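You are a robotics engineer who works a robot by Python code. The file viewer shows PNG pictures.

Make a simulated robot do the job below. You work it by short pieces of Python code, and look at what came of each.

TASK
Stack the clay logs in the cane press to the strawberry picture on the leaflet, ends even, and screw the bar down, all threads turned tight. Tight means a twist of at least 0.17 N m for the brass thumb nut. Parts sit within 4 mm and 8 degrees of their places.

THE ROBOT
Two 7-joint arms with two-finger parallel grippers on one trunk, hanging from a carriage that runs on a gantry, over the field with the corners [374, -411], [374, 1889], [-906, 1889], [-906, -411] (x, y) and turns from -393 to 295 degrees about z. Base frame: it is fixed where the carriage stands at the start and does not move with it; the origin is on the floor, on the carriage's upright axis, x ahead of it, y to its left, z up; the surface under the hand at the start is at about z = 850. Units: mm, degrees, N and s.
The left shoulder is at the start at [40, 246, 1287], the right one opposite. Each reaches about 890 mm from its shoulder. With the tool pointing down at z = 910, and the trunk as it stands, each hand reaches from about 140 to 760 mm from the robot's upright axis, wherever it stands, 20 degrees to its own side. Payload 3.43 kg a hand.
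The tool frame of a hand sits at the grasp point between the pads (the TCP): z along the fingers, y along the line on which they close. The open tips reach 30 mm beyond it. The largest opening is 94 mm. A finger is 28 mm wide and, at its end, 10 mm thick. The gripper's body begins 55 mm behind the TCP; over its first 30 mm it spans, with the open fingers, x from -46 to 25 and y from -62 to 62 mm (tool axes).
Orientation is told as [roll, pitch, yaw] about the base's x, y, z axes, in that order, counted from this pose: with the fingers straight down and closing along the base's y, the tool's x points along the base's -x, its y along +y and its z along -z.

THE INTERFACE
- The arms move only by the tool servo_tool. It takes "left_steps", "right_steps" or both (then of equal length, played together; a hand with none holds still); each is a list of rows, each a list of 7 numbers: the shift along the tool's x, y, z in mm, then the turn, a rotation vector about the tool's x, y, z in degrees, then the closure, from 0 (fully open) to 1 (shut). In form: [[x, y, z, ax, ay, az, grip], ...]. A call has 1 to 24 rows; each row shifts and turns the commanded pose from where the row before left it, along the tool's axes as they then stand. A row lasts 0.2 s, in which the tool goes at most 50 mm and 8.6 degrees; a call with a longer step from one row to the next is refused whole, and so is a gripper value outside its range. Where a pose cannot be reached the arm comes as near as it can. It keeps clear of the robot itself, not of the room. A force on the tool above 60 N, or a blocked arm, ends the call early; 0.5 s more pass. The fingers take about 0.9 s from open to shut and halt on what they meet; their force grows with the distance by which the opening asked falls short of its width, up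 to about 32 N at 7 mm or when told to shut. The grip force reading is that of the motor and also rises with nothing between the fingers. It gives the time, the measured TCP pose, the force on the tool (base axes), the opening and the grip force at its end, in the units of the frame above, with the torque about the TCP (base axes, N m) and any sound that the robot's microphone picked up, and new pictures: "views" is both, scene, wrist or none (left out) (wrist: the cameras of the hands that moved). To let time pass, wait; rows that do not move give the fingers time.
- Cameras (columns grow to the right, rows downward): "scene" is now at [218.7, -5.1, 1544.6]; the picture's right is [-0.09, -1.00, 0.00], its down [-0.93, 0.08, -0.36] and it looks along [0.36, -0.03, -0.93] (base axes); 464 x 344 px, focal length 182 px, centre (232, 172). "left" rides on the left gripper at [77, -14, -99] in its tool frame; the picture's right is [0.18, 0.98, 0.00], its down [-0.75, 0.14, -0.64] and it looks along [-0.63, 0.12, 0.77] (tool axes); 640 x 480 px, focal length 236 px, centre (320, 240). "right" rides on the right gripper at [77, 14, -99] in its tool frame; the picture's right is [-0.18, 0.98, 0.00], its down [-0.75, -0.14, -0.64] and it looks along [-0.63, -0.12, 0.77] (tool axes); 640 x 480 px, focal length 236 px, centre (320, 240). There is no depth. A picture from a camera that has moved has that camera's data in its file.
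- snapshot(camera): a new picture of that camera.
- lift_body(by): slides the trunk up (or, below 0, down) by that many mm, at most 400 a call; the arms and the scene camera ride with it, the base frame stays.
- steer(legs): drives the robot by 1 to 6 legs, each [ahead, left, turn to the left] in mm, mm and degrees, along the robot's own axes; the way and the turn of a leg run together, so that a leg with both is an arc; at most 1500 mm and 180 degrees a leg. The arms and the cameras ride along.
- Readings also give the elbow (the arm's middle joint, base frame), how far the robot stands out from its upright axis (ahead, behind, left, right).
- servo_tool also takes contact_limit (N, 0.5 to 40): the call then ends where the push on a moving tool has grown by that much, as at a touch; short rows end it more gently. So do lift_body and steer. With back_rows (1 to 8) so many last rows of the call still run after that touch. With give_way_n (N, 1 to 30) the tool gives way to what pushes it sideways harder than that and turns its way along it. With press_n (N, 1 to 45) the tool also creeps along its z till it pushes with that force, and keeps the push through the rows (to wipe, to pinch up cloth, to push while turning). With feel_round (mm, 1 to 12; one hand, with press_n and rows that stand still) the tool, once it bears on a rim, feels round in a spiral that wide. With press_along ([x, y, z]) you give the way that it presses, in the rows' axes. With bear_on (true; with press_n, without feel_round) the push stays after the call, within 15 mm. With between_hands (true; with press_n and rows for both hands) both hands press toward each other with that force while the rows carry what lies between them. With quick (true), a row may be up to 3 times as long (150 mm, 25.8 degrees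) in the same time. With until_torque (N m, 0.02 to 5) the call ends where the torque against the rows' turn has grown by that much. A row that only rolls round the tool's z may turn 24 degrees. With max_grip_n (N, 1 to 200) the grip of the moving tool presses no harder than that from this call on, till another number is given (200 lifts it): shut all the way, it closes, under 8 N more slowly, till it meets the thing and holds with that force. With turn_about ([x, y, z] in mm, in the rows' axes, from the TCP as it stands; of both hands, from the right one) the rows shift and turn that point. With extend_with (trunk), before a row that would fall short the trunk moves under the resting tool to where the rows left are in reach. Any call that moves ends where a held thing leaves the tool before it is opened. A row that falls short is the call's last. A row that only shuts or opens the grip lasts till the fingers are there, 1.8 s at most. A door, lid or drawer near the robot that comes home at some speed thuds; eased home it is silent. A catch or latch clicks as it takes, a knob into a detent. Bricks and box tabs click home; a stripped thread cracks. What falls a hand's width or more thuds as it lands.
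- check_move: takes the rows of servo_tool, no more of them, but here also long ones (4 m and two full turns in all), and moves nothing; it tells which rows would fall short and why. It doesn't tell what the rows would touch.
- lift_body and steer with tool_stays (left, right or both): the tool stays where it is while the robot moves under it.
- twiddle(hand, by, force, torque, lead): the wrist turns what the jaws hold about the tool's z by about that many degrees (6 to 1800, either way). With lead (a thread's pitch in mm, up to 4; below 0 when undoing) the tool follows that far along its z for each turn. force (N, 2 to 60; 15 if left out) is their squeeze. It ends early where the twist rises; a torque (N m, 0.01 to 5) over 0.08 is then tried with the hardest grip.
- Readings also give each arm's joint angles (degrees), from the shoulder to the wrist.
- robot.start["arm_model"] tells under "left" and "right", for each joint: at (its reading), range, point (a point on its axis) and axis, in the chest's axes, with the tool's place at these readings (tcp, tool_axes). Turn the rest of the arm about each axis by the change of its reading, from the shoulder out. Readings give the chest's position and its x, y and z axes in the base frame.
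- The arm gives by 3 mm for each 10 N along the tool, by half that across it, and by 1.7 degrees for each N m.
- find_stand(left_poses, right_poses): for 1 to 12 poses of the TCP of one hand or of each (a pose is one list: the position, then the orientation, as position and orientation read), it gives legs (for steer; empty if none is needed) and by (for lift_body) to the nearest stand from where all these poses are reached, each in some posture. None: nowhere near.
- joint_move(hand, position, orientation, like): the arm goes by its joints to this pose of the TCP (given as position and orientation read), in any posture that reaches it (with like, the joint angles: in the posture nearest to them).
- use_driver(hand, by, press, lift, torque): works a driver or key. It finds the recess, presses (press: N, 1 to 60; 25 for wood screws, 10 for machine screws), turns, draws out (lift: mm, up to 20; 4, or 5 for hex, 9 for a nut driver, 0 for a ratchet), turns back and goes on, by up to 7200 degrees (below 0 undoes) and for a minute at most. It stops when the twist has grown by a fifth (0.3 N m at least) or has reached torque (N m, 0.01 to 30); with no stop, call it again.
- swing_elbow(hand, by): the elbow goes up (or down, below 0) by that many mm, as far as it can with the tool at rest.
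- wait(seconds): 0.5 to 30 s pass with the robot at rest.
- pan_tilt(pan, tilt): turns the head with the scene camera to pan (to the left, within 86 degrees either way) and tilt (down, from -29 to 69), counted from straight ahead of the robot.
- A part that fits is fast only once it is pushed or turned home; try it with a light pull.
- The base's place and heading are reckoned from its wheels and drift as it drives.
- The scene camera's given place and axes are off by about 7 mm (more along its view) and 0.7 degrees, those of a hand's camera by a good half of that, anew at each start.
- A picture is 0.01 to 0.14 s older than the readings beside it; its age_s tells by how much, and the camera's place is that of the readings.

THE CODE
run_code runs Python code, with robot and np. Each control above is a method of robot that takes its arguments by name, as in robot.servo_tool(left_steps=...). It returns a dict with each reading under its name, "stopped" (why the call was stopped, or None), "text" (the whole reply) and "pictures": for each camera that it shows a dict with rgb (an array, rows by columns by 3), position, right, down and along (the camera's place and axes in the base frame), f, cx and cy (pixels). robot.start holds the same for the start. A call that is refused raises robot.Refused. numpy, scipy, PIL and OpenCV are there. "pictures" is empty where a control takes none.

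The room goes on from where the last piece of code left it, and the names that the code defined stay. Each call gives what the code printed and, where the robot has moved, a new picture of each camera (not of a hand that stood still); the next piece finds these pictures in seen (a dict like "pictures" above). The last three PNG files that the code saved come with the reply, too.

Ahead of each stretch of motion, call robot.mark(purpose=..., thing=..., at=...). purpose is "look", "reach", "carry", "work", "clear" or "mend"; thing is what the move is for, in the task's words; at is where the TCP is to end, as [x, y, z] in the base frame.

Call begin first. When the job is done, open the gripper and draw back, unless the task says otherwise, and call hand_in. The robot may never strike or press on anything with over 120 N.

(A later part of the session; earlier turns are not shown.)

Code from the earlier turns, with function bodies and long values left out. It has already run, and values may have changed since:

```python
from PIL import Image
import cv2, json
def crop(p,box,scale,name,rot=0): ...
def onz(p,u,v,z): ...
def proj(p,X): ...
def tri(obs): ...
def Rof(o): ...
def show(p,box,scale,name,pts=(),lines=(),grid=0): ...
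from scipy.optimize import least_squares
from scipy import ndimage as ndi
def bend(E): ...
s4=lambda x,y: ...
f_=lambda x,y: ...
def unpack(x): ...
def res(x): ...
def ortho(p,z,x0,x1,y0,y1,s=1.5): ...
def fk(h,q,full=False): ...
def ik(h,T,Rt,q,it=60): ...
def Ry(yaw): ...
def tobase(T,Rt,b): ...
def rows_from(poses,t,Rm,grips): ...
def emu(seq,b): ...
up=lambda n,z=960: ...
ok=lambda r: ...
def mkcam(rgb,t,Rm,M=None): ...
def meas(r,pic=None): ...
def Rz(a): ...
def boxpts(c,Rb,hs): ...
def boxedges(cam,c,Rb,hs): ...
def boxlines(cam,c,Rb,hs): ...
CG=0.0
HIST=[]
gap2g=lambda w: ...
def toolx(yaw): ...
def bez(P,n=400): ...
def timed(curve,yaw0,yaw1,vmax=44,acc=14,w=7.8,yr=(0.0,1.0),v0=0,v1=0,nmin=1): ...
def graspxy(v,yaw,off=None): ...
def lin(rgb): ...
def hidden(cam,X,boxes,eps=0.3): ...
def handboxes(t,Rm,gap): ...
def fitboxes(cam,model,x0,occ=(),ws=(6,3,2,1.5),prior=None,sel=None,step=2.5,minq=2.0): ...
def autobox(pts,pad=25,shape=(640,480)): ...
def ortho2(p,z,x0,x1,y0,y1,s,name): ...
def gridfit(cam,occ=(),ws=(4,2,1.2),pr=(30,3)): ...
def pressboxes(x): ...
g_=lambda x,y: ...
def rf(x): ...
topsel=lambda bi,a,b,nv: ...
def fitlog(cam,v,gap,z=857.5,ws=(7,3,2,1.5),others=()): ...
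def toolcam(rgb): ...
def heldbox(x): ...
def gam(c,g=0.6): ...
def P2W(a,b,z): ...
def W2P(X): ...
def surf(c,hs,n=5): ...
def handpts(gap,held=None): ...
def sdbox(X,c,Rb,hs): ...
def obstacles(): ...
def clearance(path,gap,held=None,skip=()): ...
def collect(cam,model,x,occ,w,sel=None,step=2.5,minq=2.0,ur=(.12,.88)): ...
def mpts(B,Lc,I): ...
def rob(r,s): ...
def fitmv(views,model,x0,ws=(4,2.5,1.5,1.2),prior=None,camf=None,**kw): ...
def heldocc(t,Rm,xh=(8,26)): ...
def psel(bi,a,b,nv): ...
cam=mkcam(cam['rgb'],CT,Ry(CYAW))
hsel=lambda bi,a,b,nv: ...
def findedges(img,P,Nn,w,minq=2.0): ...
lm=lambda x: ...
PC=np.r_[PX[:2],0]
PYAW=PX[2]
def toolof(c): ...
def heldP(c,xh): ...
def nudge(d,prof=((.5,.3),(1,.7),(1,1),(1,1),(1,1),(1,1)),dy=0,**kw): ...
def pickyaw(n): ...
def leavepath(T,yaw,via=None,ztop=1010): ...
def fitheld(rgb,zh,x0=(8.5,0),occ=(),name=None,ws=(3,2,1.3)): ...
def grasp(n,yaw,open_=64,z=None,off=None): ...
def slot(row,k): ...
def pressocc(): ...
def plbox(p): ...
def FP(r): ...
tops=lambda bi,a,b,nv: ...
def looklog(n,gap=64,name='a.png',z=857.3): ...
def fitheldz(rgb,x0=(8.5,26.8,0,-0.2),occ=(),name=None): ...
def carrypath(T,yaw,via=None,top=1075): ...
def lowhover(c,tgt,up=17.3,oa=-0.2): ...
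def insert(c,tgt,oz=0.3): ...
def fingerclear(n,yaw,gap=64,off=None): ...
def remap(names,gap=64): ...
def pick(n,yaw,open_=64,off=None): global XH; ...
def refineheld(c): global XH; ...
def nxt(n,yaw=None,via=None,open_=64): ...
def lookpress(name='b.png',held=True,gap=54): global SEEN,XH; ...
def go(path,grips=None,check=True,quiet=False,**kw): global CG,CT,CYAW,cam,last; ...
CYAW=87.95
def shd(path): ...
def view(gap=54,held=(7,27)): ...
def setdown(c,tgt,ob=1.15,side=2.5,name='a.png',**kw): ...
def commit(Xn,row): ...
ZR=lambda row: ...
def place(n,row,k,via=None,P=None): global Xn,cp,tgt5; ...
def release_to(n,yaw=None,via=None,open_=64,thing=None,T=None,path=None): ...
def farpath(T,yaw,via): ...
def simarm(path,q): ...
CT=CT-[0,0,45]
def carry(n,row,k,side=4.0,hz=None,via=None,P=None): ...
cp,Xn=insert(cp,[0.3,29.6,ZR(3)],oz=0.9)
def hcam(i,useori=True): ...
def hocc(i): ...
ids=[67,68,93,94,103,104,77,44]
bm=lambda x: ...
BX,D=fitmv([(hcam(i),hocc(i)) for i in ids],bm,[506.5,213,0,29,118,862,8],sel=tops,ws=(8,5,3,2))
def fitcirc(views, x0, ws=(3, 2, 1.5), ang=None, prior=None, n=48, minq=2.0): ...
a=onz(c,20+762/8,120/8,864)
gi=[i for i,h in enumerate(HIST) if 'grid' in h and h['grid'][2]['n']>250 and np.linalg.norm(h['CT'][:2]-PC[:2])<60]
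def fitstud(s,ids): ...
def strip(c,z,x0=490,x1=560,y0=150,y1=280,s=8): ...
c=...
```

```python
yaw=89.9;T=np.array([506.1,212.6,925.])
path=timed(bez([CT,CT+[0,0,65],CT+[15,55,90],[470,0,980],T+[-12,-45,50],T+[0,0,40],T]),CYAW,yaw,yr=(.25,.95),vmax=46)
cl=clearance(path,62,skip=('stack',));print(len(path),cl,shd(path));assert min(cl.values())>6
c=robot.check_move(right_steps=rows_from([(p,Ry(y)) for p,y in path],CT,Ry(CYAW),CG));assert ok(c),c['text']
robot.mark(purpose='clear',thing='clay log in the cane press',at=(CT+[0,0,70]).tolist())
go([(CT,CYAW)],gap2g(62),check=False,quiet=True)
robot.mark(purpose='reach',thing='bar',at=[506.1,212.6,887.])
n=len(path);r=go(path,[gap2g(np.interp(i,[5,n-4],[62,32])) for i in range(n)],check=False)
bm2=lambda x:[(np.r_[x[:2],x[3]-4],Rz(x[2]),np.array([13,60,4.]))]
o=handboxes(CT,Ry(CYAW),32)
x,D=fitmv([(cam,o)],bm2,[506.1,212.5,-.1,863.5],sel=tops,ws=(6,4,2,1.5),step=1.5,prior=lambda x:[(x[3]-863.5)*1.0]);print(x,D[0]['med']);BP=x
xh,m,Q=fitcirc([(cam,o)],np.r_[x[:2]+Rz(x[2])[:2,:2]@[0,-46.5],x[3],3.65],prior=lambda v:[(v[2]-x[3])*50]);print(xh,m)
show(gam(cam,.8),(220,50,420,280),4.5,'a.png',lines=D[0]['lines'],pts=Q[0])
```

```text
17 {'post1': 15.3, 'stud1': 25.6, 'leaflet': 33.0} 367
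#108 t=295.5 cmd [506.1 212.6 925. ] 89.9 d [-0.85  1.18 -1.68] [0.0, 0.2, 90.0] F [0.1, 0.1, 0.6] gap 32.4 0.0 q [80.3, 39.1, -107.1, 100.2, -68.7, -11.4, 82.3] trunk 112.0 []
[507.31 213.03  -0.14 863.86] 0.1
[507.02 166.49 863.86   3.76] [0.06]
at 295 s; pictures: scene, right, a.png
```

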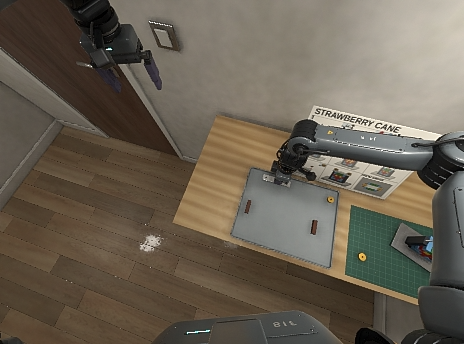

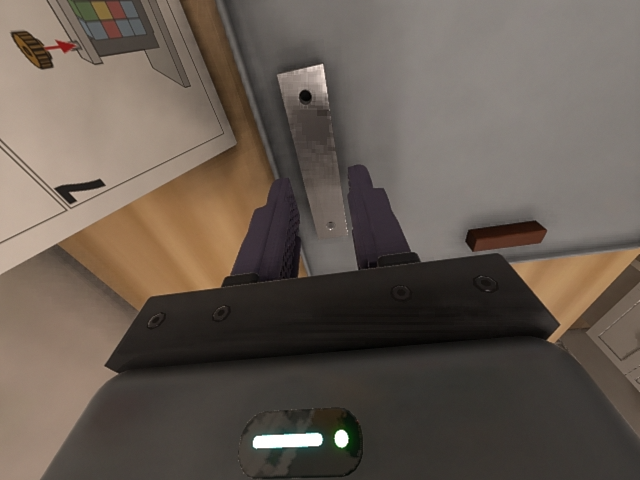

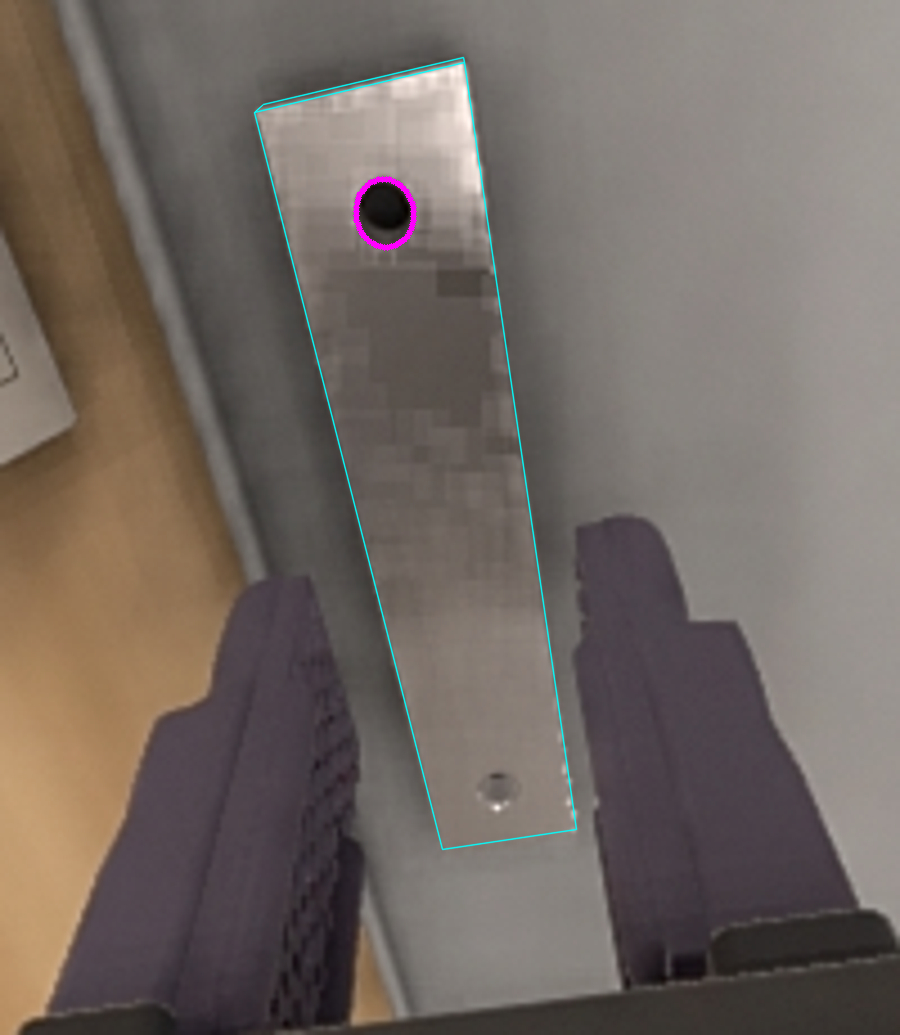

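```python
T=np.array([506.9,213.0,887.3]);yaw=89.86
path=timed(bez([CT,np.r_[T[:2],CT[2]-12],T+[0,0,15],T]),CYAW,yaw,vmax=12,acc=5,yr=(0,.6))
r=go(path,contact_limit=5);assert not r['stopped']
r=go([(CT,CYAW)],1.0,check=False,max_grip_n=25)
def barheld(x): return [(np.array([x[0],x[1],x[2]+4]),Rz(x[3]),np.array([60,13,4.]))]
def fitbar(rgb,x0,name='a.png',zs=1.0):
    tc=toolcam(rgb);o=handboxes(np.zeros(3),np.eye(3),27)
    x,D=fitmv([(tc,o)],barheld,x0,sel=lambda bi,a,b,nv:1.0 if(a[2]<0 and b[2]<0) else 0,ws=(3,2,1.5),step=1.2,prior=lambda x:[(x[2]-x0[2])*zs,x[1]*10])
    xh,m,Q=fitcirc([(tc,o)],np.r_[x[:2]+Rz(x[3])[:2,:2]@[46.5,0],x[2],3.7],prior=lambda v:[(v[2]-x[2])*50])
    print('bar in hand',x,D[0]['n'],D[0]['med'],'near hole',xh,m);show(gam(tc,.8),(230,20,410,280),4.5,name,lines=D[0]['lines'],pts=Q[0]);return x,xh
XB,hB=fitbar(cam['rgb'],[0,0,23.6,0])
```

```text
#109 t=297.5 cmd [506.9 213.  887.3] 89.86 d [-1.28 -0.09 -0.53] [0.0, 0.2, 89.9] F [0.4, 0.2, -0.1] gap 32.4 0.1 q [76.5, 37.5, -108.1, 95.6, -64.9, -13.2, 79.2] trunk 112.0 []
#110 t=298.4 cmd [506.9 213.  887.3] 89.86 d [-0.65  1.06 -1.52] [-0.1, 0.2, 89.9] F [-0.6, -0.6, 0.2] gap 25.3 24.3 q [76.5, 37.4, -108.1, 95.6, -64.9, -13.3, 79.3] trunk 112.0 []
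bar in hand [-0.17 -0.06 23.3   0.04] 129 0.09 near hole [46.52  0.01 23.3   3.78] [0.07]
at 298 s; pictures: scene, right, a.png
```

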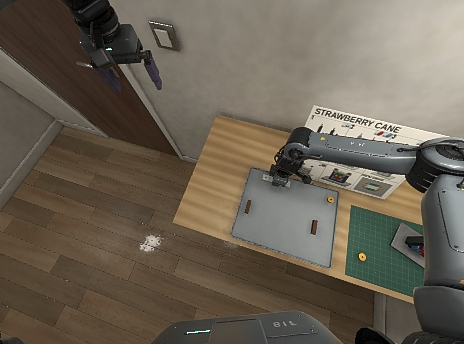

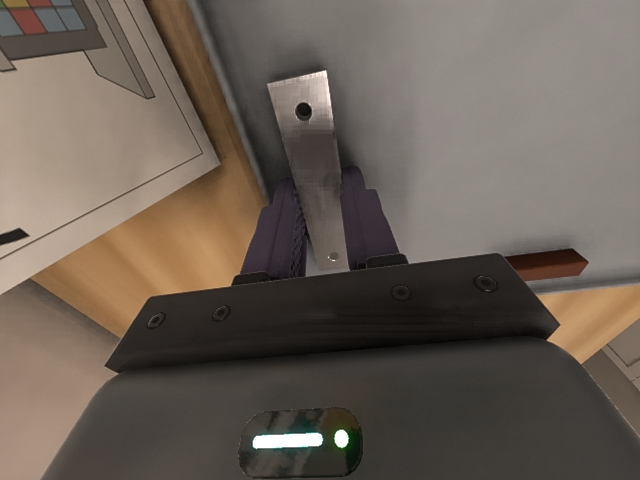

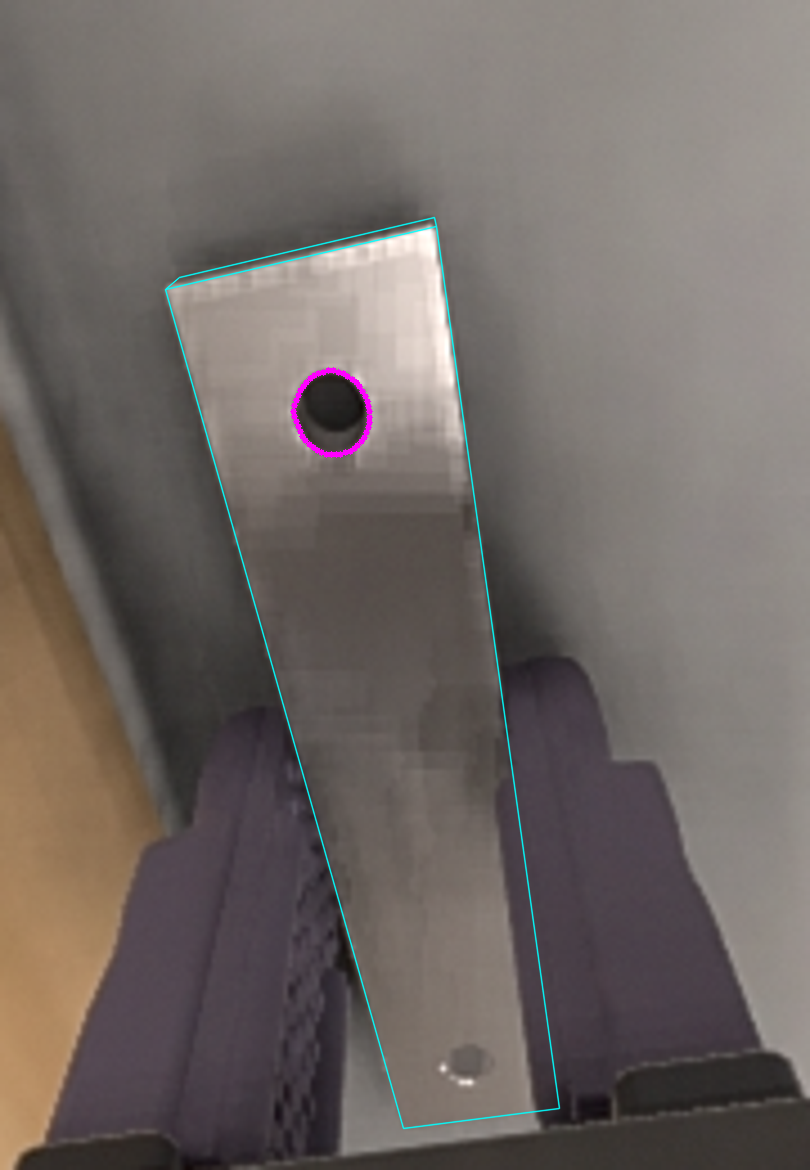

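```python
T=P2W(0.1,-0.1,993.)
path=timed(bez([CT,CT+[0,0,60],CT+[-20,-40,100],[450,-80,1000],np.r_[T[:2],1040]+[10,30,0],np.r_[T[:2],1025],T]),CYAW,PYAW+90,yr=(.12,.8),vmax=44,acc=11)
cl=clearance(path,26,([0,0,27.3],[60,13,4]));print(len(path),cl,shd(path));assert min(cl.values())>4
robot.mark(purpose='carry',thing='bar',at=P2W(0,-0.2,966.6).tolist())
r=go(path)
def barview():
    o=handboxes(CT,Ry(CYAW),26)+[(CT+Ry(CYAW)@[0,0,27.3],Ry(CYAW),np.array([61,14,5.]))]
    x,c,inf=gridfit(cam,o,ws=(5,4,2,1.2));print('grid',x,inf['n'],round(inf['med'],2));assert inf['n']>120;HIST[-1]['grid']=(x,c,inf);return c
def barP(c,x):
    t,Rt=toolof(c);return np.array([W2P(t+Rt@(np.r_[x[:2],x[2]+8]+Rz(x[3])@[s*46.5,0,0])) for s in(1,-1)])
cp=barview();XB2,hB=fitbar(cam['rgb'],XB);print('holes (bottom) in press',barP(cp,XB2))
```

```text
19 {'post-1': 27.2, 'stud-1': 6.2, 'post1': 27.2, 'stud1': 6.2, 'stack': 28.3, 'leaflet': 28.3} 360
#111 t=302.7 cmd [ 400.76 -361.3   993.  ] 68.86 d [ 0.65  1.43 -1.72] [0.0, 0.1, 68.9] F [-0.7, 0.3, -0.8] gap 25.3 24.3 q [74.9, 118.0, -101.8, 95.6, -64.3, 4.6, 21.1] trunk 112.0 []
grid [ 0.62  0.02 -0.55  0.01  0.2  -0.21] 627 0.05
bar in hand [-0.23 -0.03 23.69  0.03] 128 0.09 near hole [46.44  0.   23.69  3.84] [0.18]
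holes (bottom) in press [[  0.52 -46.06 960.76]
 [  0.09  46.93 960.76]]
at 303 s; pictures: scene, right, a.png
```

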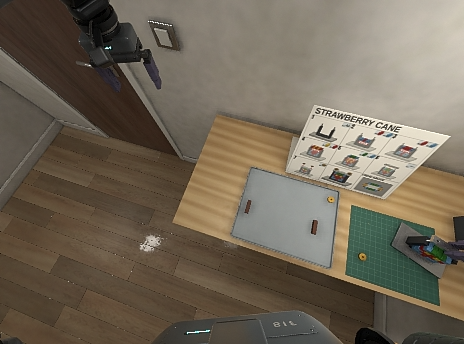

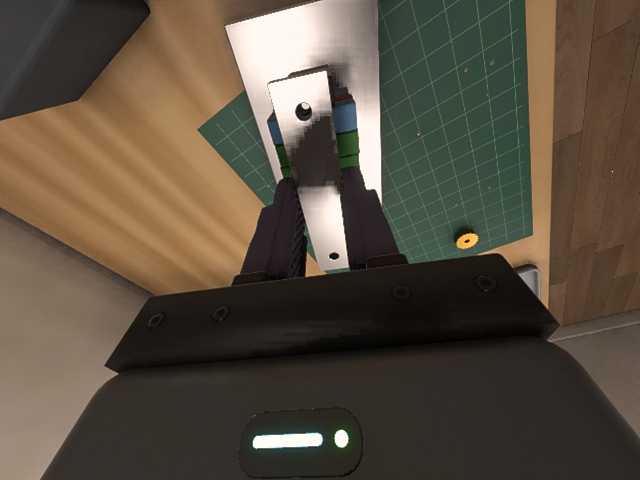

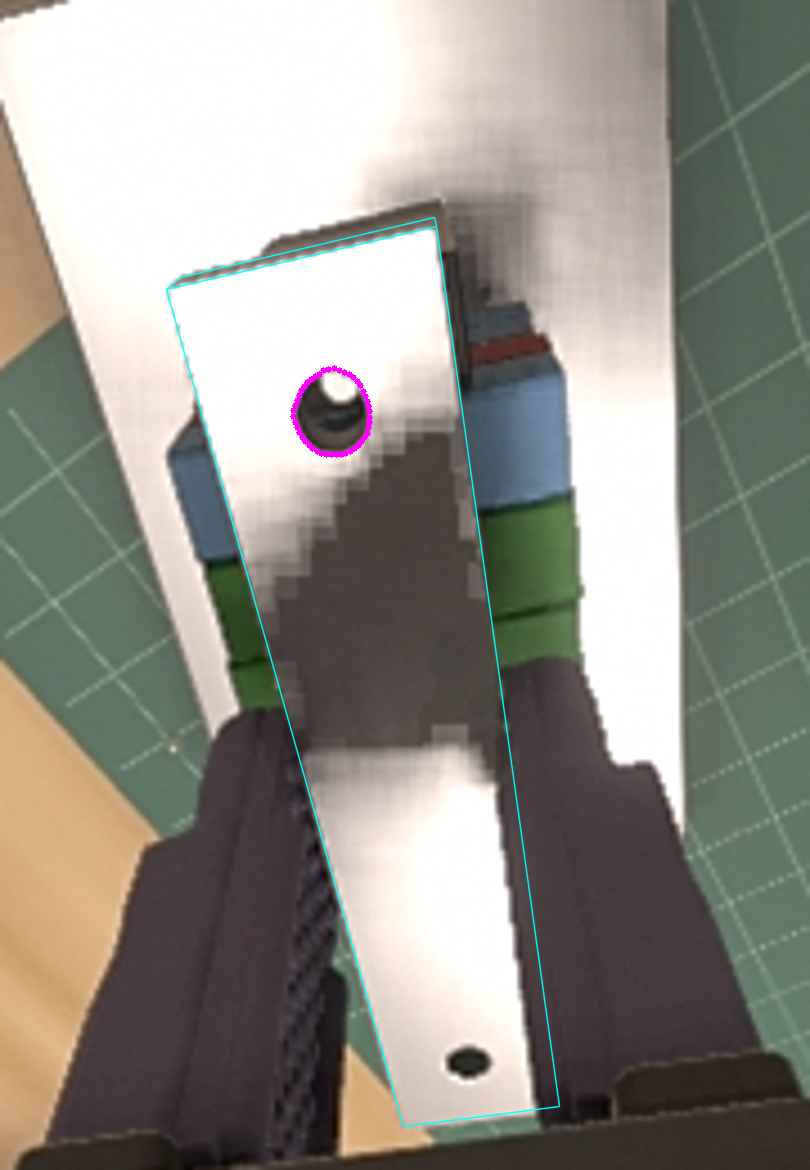

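```python
e=np.array([-0.3,-0.8,0]);dy=-0.22
zs=[1,2.3,3.6,5,6.4,8,10.5,14,17.5,21,23.3,24.6,25.4,26.0,26.3,26.3,26.3]
r=go([(CT+Rz(PYAW)@np.r_[e[:2]*min(1,(i+1)/2),-z],CYAW+dy*min(1,(i+1)/2)) for i,z in enumerate(zs)],contact_limit=5)
print(FP(r),r['right_moment'])
cp=barview();XB3,hB=fitbar(cam['rgb'],XB2);print('holes (bottom) in press',barP(cp,XB2))
```

```text
#112 t=306.2 cmd [ 400.19 -361.94  966.7 ] 68.64 d [0.07 0.12 0.17] [0.0, 0.2, 69.0] F [0.4, 0.0, 0.9] gap 25.3 24.5 q [74.9, 116.0, -106.5, 94.1, -59.6, 4.3, 21.5] trunk 117.0 []
[-0.14 -0.04  1.2 ] [-0.08, -0.01, 0.0]
grid [ 0.36  0.17 -0.02  0.18  0.27 -0.39] 571 0.05
bar in hand [-0.25 -0.03 23.77  0.07] 129 0.09 near hole [46.29 -0.03 23.77  3.83] [0.11]
holes (bottom) in press [[ -0.24 -47.19 934.92]
 [ -0.61  45.81 934.63]]
at 306 s; pictures: scene, right, a.png
```

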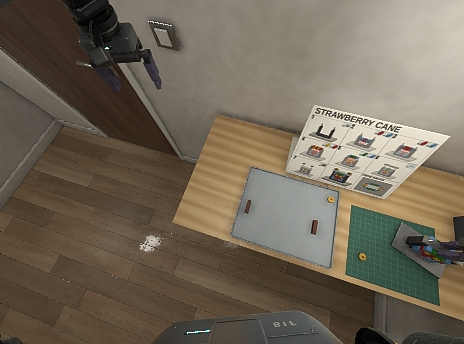

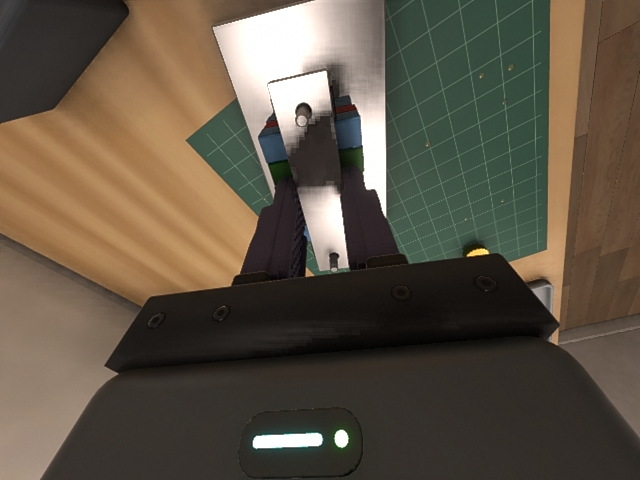

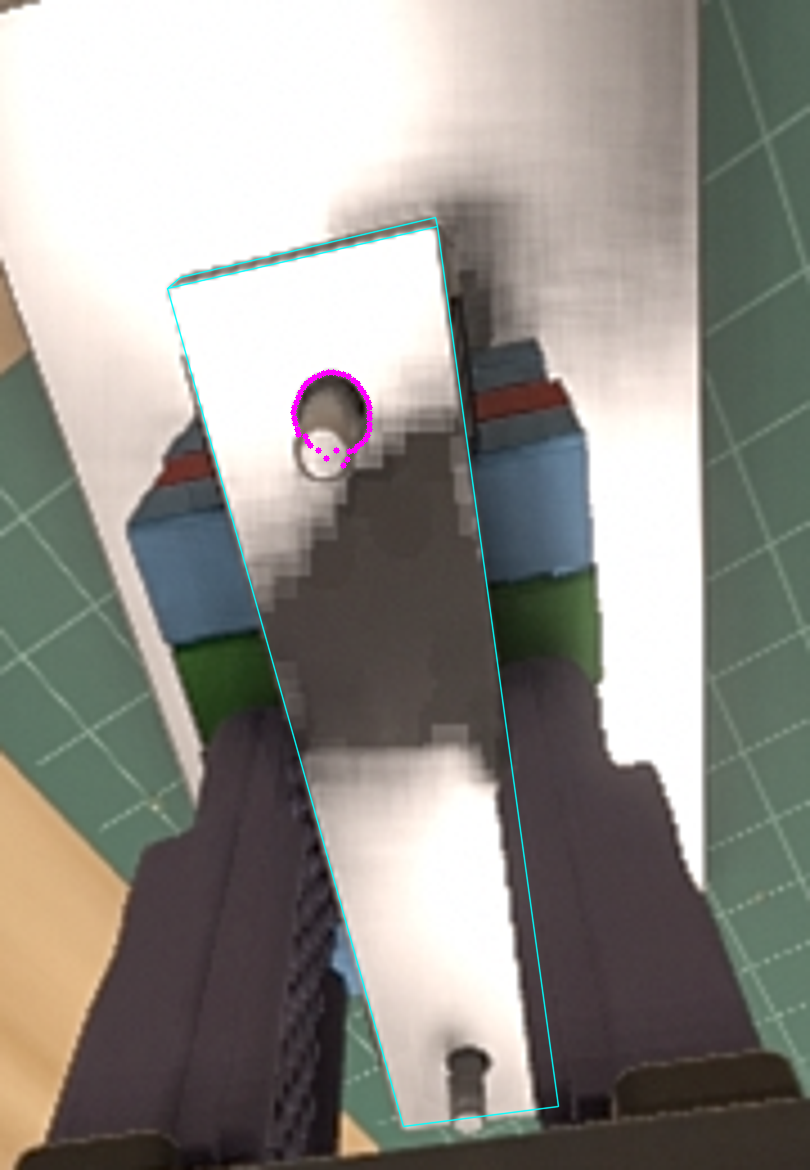

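```python
def nutcrop(i,X,s=7,r=42):
    c=hcam(i);u,v=proj(c,X);im=Image.fromarray(gam(c,.7)['rgb']).crop((int(u-r),int(v-r),int(u+r),int(v+r))).resize((2*r*s//1,2*r*s//1),Image.BICUBIC);return np.array(im.resize((400,400),Image.LANCZOS))
N1=np.array([307.6,-156.5,860.]);N2=np.array([490.7,-17.9,864.])
Image.fromarray(np.concatenate([np.concatenate([nutcrop(i,N1) for i in(7,8,13,14)],1),np.concatenate([nutcrop(i,N2) for i in(18,19,34,39)],1)])).save('a.png')
for nm,X,ids in(('nut1',N1,(7,8,13,14)),('nut2',N2,(18,19,34,39,58))):
    if nm=='nut2': ids=ids[:-1]
    vs=[(hcam(i),hocc(i)) for i in ids]
    obs=[]
    for c,o in vs:
        u,v=proj(c,X);u0,v0=max(int(u)-22,0),max(int(v)-22,0);sub=lin(c['rgb'])[v0:int(v)+22,u0:int(u)+22]
        top=(sub[...,0]>sub[...,2]*1.6)&(sub[...,0]>0.75*np.percentile(sub[...,0][sub[...,0]>sub[...,2]*1.6],70))
        hole=ndi.binary_fill_holes(ndi.binary_closing(top))&~top;lab,n=ndi.label(hole)
        if n: k=1+np.argmax(ndi.sum(hole,lab,range(1,n+1)));cy,cx=ndi.center_of_mass(lab==k);obs.append((c,u0+cx+.5,v0+cy+.5))
    X0,e=tri(obs);print(nm,X0,e)
    xh,m,_=fitcirc(vs,np.r_[X0,3],ws=(2.5,2,1.5),n=24);print(' hole',xh,m)
    xo,m,_=fitcirc(vs,np.r_[xh[:3],13],ws=(4,3,2),n=90);print(' rim',xo,m)
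```

```text
nut1 [ 303.41 -157.47  858.04] [2.1, 2.0, 7.5, 4.9]
 hole [ 303.88 -156.1   857.4     2.74] [0.39, 0.28, 0.91, 0.61]
 rim [ 304.48 -155.91  858.26   13.02] [0.73, 0.52, 0.73, 0.77]
nut2 [489.82 -18.49 868.35] [0.6, 0.3, 0.4, 0.2]
 hole [490.13 -18.51 868.06   3.27] [0.52, 0.18, 0.28, 0.26]
 rim [490.06 -18.52 868.04  12.63] [0.49, 0.31, 0.58, 0.38]
at 306 s; pictures: a.png
```

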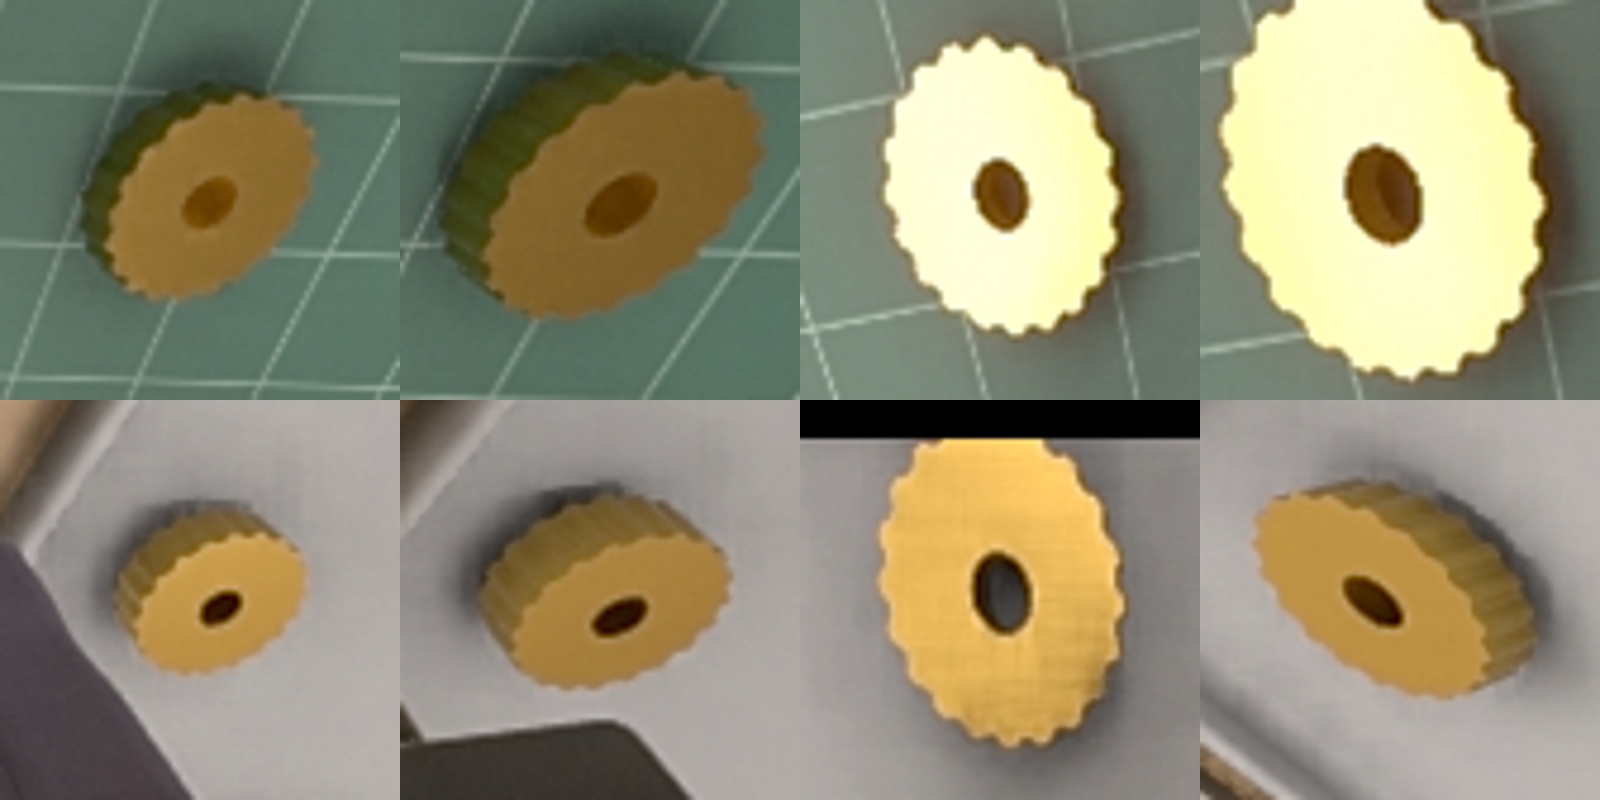

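```python
def px(i,X,a,b):
    c=hcam(i);u,v=proj(c,X);return (c,int(u-42)+a*84/400,int(v-42)+b*84/400)
X0,e=tri([px(7,N1,210,202),px(8,N1,221,204),px(13,N1,201,194),px(14,N1,184,194)]);print(X0,e)
vs=[(hcam(i),hocc(i)) for i in(7,8,13,14)]
NA,m,_=fitcirc(vs,np.r_[X0,3.2],ws=(2,1.5),n=24);print(NA,m)
xo,m,_=fitcirc(vs,np.r_[NA[:3],12.6],ws=(3,2),n=90);print(xo,m)
NB=np.array([490.1,-18.5,868.1])
ims=[]
for i,X,Xc in((8,NA[:3],N1),(19,NB,N2),(39,NB,N2)):
    c=hcam(i);u,v=proj(c,Xc);box=(int(u-42),int(v-42),int(u+42),int(v+42));ln=[]
    for dz in(0,10,14):
        th=np.linspace(0,2*np.pi,40);q=proj(c,np.c_[X[0]+13*np.cos(th),X[1]+13*np.sin(th),np.full(40,X[2]-dz)]);ln+=list(zip(q[:-1],q[1:]))
    show(gam(c,.6),box,6,'t.png',lines=ln);ims.append(np.array(Image.open('t.png')))
Image.fromarray(np.concatenate([a[:500,:500] for a in ims],1)).save('a.png')
import os;os.remove('t.png')
h=HIST[62];crop(dict(rgb=hcam(108)['rgb']),(0,10,150,90),9,'b.png')
```

```text
[ 307.85 -157.24  862.38] [0.1, 0.1, 0.5, 0.5]
[ 308.19 -157.2   862.84    3.27] [0.08, 0.08, 1.08, 0.11]
[ 307.87 -157.07  862.42   12.61] [0.27, 0.37, 0.81, 0.92]
at 306 s; pictures: a.png, b.png
```

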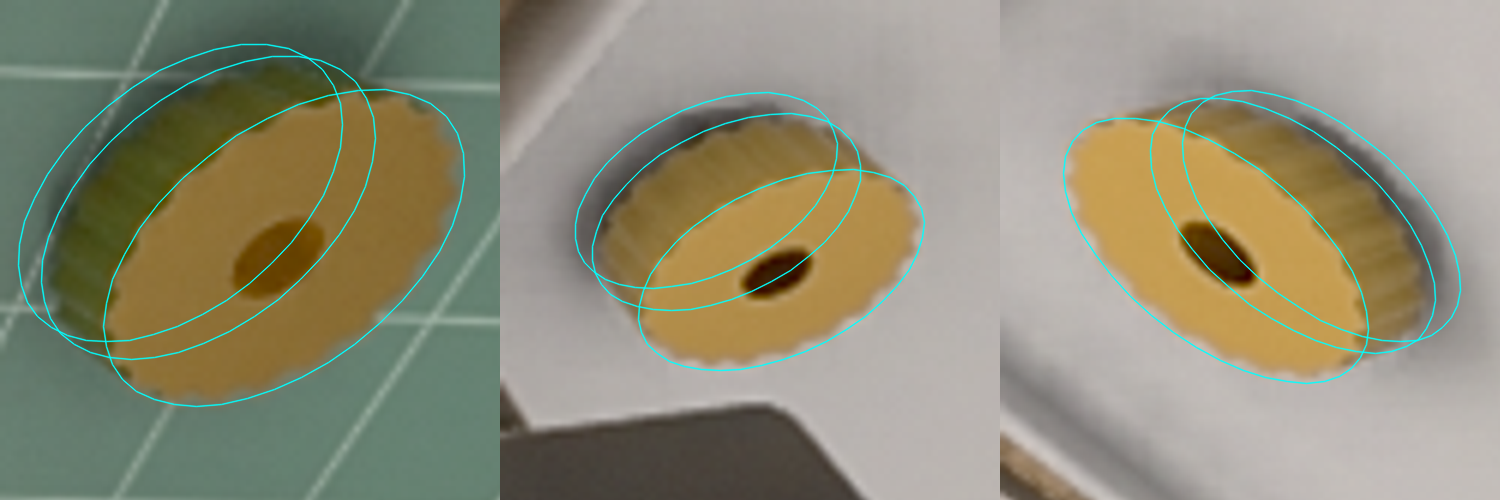

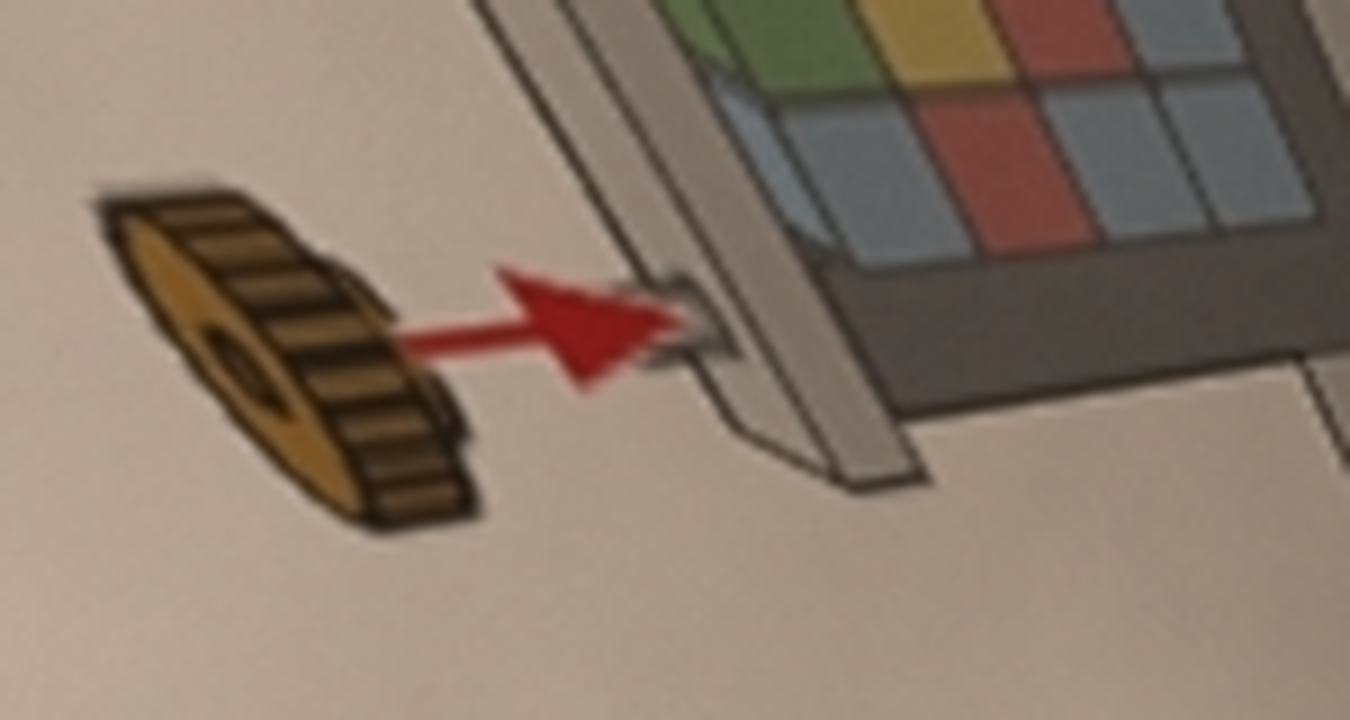

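```python
_obs0=obstacles;NUTS=[]
def obstacles():
    O=_obs0();O['bar']=(P2W(0,-.3,939.2),Rz(PYAW),np.array([13,60,4.]))
    for s in NUTS:O['nut%d'%s]=(P2W(0,s*46.5,950),Rz(PYAW),np.array([13,13,7.]))
    return O
yaw=118.;T=np.array([307.9,-157.2,922.])
path=timed(bez([CT,CT+[0,0,55],CT+[-8,35,75],T+[20,-45,75],T+[0,0,45],T]),CYAW,yaw,yr=(.25,.95),vmax=44)
cl=clearance(path,36,skip=('stack',));print(len(path),cl,shd(path));assert min(cl.values())>3.5 and shd(path)>298
c=robot.check_move(right_steps=rows_from([(p,Ry(y)) for p,y in path],CT,Ry(CYAW),CG));assert ok(c),c['text']
robot.mark(purpose='clear',thing='bar',at=(CT+[0,0,50]).tolist())
go([(CT,CYAW)],gap2g(37),check=False,quiet=True)
robot.mark(purpose='reach',thing='brass thumb nut',at=[307.9,-157.2,883.])
r=go(path,check=False)
def looknut(X,gap=37,name='a.png'):
    o=handboxes(CT,Ry(CYAW),gap)
    u,v=proj(cam,X);u0,v0=int(u)-11,int(v)-11;sub=ndi.gaussian_filter(lin(cam['rgb']).sum(2),2.0)[v0:v0+22,u0:u0+22]
    j,i=np.unravel_index(np.argmin(sub),sub.shape);X1=onz(cam,u0+i+.5,v0+j+.5,X[2])
    zp=lambda x:[(x[2]-X[2])*50]
    xh,m,Q=fitcirc([(cam,o)],np.r_[X1,3.25],ws=(3,2,1.5),n=24,prior=zp)
    xo,m2,Q2=fitcirc([(cam,o)],np.r_[xh[:3],12.6],ws=(2.5,2),n=120,prior=zp)
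    print('hole',xh,m,'rim',xo,m2);show(gam(cam,.8),(260,100,390,230),7,name,pts=list(Q[0])+list(Q2[0]));return xh,xo
xh,xo=looknut(np.array([307.9,-157.2,863.3]))
cp,o=view(37,None)
```

```text
12 {'post-1': 23.8, 'stud-1': 29.9, 'post1': 25.6, 'stud1': 24.5, 'bar': 4.7} 334
#114 t=309.9 cmd [ 307.9 -157.2  922. ] 118.0 d [ 0.28 -0.26 -0.61] [0.1, 0.3, 118.1] F [-0.2, 0.0, 0.6] gap 37.1 0.1 q [72.8, 115.5, -121.0, 130.9, -47.4, -22.2, -1.4] trunk 117.0 []
hole [ 308.24 -156.68  863.3     3.26] [0.04] rim [ 308.32 -156.68  863.3    12.59] [0.22]
grid [ 0.1   0.22 -0.04  0.24  0.18 -0.18] 480 0.03
at 310 s; pictures: scene, right, a.png
```

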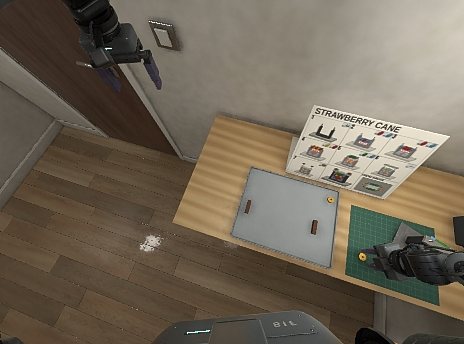

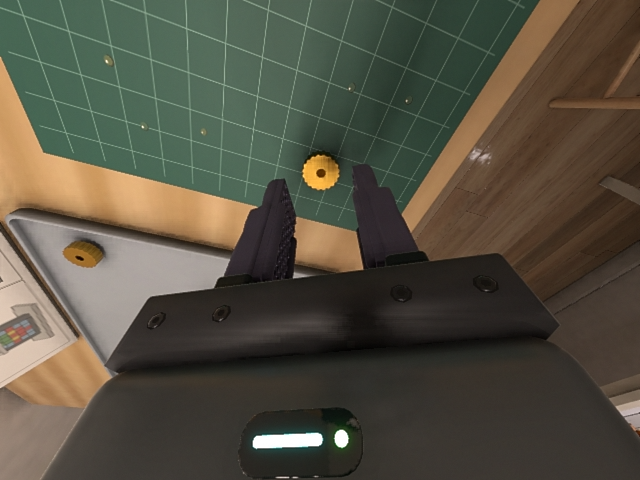

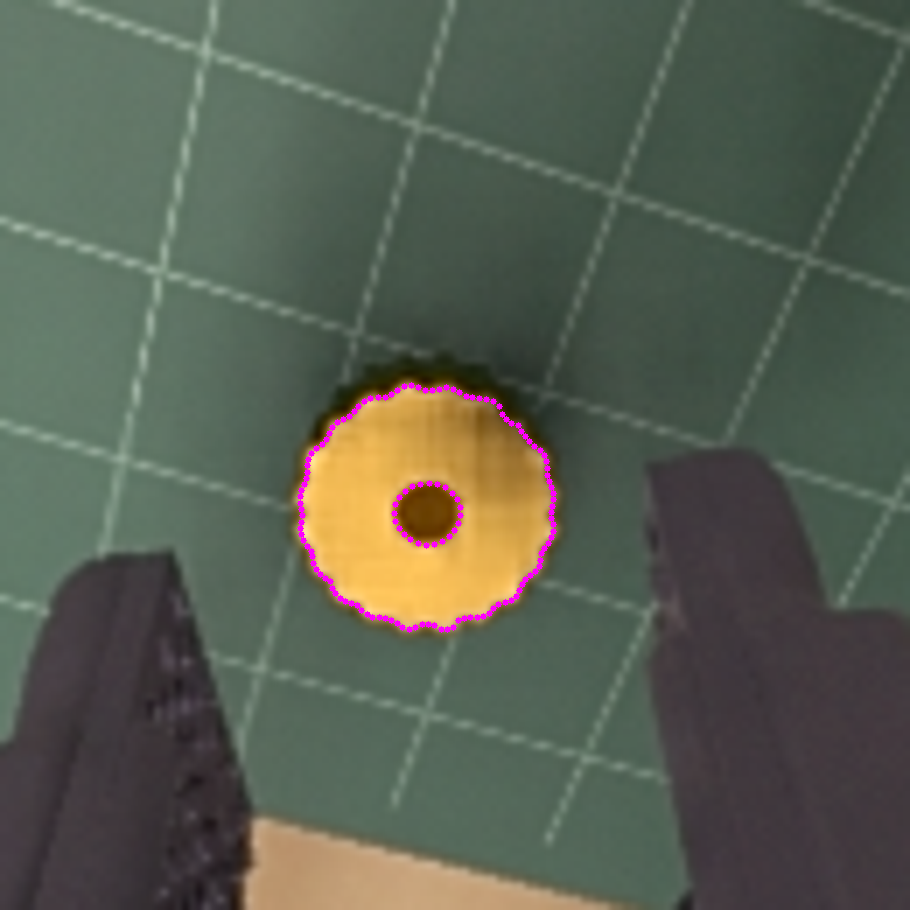

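```python
def graspnut(xy,z):
    T=np.r_[xy,z]
    path=timed(bez([CT,np.r_[T[:2],CT[2]-12],T+[0,0,15],T]),CYAW,CYAW,vmax=16,acc=6)
    r=go(path+[path[-1]]*2,[CG]*(len(path)+1)+[1.0],max_grip_n=200);return r
def nutheld(z,x0=(0,0),name='a.png',gap=26):
    tc=toolcam(cam['rgb']);o=handboxes(np.zeros(3),np.eye(3),gap+3);zp=lambda x:[(x[2]-z)*50]
    xh,m,Q=fitcirc([(tc,o)],[x0[0],x0[1],z,3.25],ws=(3,2,1.5),n=24,prior=zp)
    xo,m2,Q2=fitcirc([(tc,o)],np.r_[xh[:3],12.6],ws=(2.5,2),n=120,prior=zp)
    print('in hand: hole',xh,m,'rim',xo,m2);show(gam(tc,.8),(270,140,380,250),7,name,pts=list(Q[0])+list(Q2[0]));return xh
r=graspnut([308.2,-156.55],883.3)
c_,o=view(26,(0,27));zt=toolof(c_)[0][2]-862.7;print(zt)
XN=nutheld(zt)
```

```text
#115 t=312.2 cmd [ 308.2  -156.55  883.3 ] 118.0 d [-0.76  0.31 -1.51] [0.1, 0.3, 118.0] F [-0.2, -0.3, 0.5] gap 23.9 31.9 q [69.2, 108.2, -126.3, 125.9, -37.1, -23.4, -2.1] trunk 117.0 []
grid [-0.17  0.54 -0.84  0.22  0.14 -0.13] 402 0.02
19.486295339217804
in hand: hole [ 0.85  0.08 19.49  3.48] [0.18] rim [ 0.66 -0.26 19.49 12.57] [0.39]
at 312 s; pictures: scene, right, a.png
```

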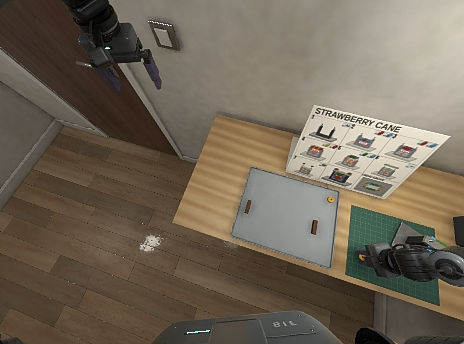

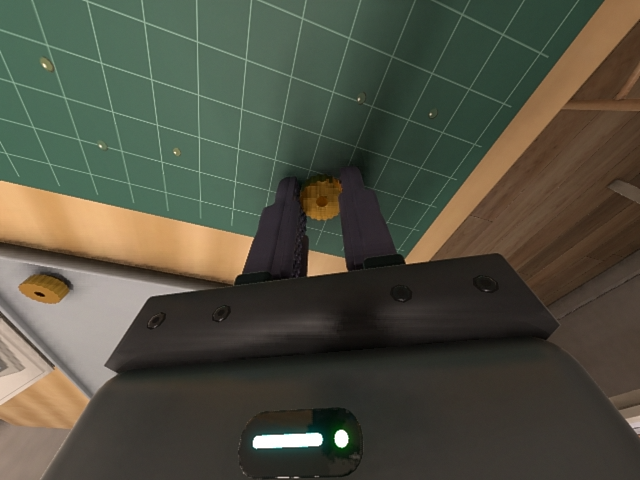

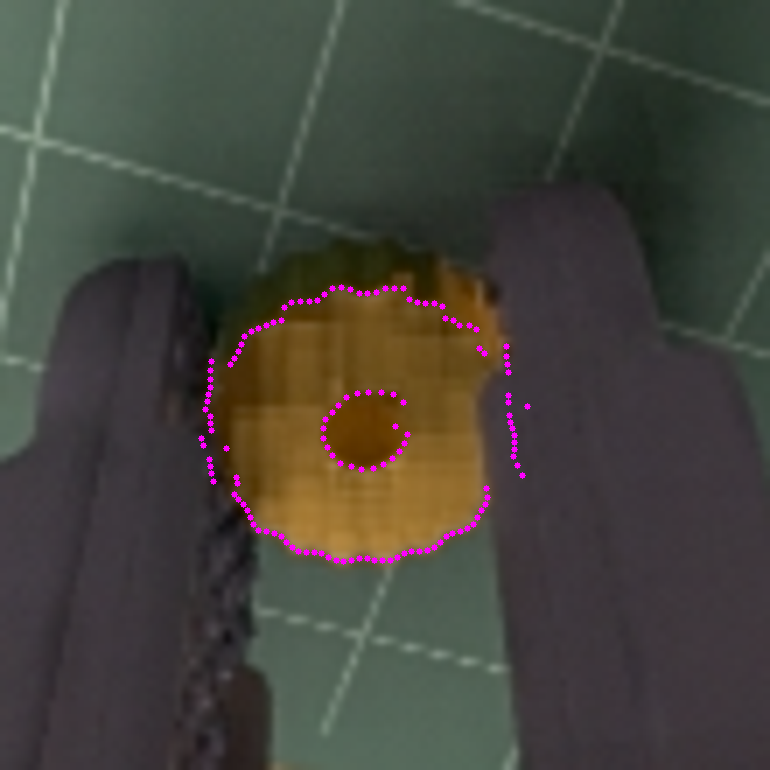

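```python
XN=np.array([0.7,0,19.5]);STUD={-1:(0,-46.65),1:(-0.05,46.25)}
def carrynut(s,yaw,P):
    T=P2W(*STUD[s],993.5)-Ry(yaw)@[XN[0],XN[1],0]
    u=(CT-T)*[1,1,0];u=u/np.linalg.norm(u)*25
    path=timed(bez(P+[np.r_[T[:2],1035]+u,np.r_[T[:2],1020],T]),CYAW,yaw,yr=(.1,.85),vmax=42,acc=11)
    cl=clearance(path,25,([XN[0],0,XN[2]+6.5],[10,10,6.5]));print(len(path),cl,shd(path));assert min(cl.values())>3 and shd(path)>298
    robot.mark(purpose='carry',thing='brass thumb nut',at=P2W(*STUD[s],987).tolist())
    return go(path)
r=carrynut(-1,160.,[CT,CT+[0,0,60],CT+[15,-45,110]])
cp,o=view(26,(0,27));xh=nutheld(XN[2],XN[:2])
def nutP(c): t,Rt=toolof(c);return W2P(t+Rt@(XN+[0,0,12.8])),W2P(t),np.degrees(Rz(PYAW).T@Rt[:,2])[:2]
print(nutP(cp));print([l for l in r['text'].split('\n') if 'allow' in l])
th=np.linspace(0,2*np.pi,30);q=proj(cp,np.array([P2W(STUD[1][0]+2*np.cos(a),STUD[1][1]+2*np.sin(a),955.8) for a in th]))
show(gam(cp,.8),(250,130,500,290),5,'b.png',lines=list(zip(q[:-1],q[1:])))
```

```text
12 {'post-1': 26.5, 'stud-1': 5.5, 'stud1': 37.8, 'stack': 27.6, 'bar': 17.8} 351
#116 t=314.9 cmd [ 383.22 -404.44  993.5 ] 160.0 d [ 0.31 -1.16 -1.48] [0.0, 0.2, 159.8] F [0.1, 0.5, 0.4] gap 23.9 31.6 q [59.9, 117.4, -100.0, 90.2, -52.7, 13.1, -71.7] trunk 110.0 []
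grid [-1.17 -0.85 -1.09  0.07 -0.01  0.07] 556 0.06
in hand: hole [ 0.35 -0.45 19.5   3.04] [0.24] rim [ 0.75 -0.35 19.5  12.52] [0.46]
(array([ -0.63, -47.9 , 960.02]), array([ -1.37, -47.89, 992.32]), array([ 0.07, -0.05]))
["right joints allow a turn about the tool's z of: [260.0, -110.0]"]
at 315 s; pictures: scene, right, a.png, b.png
```

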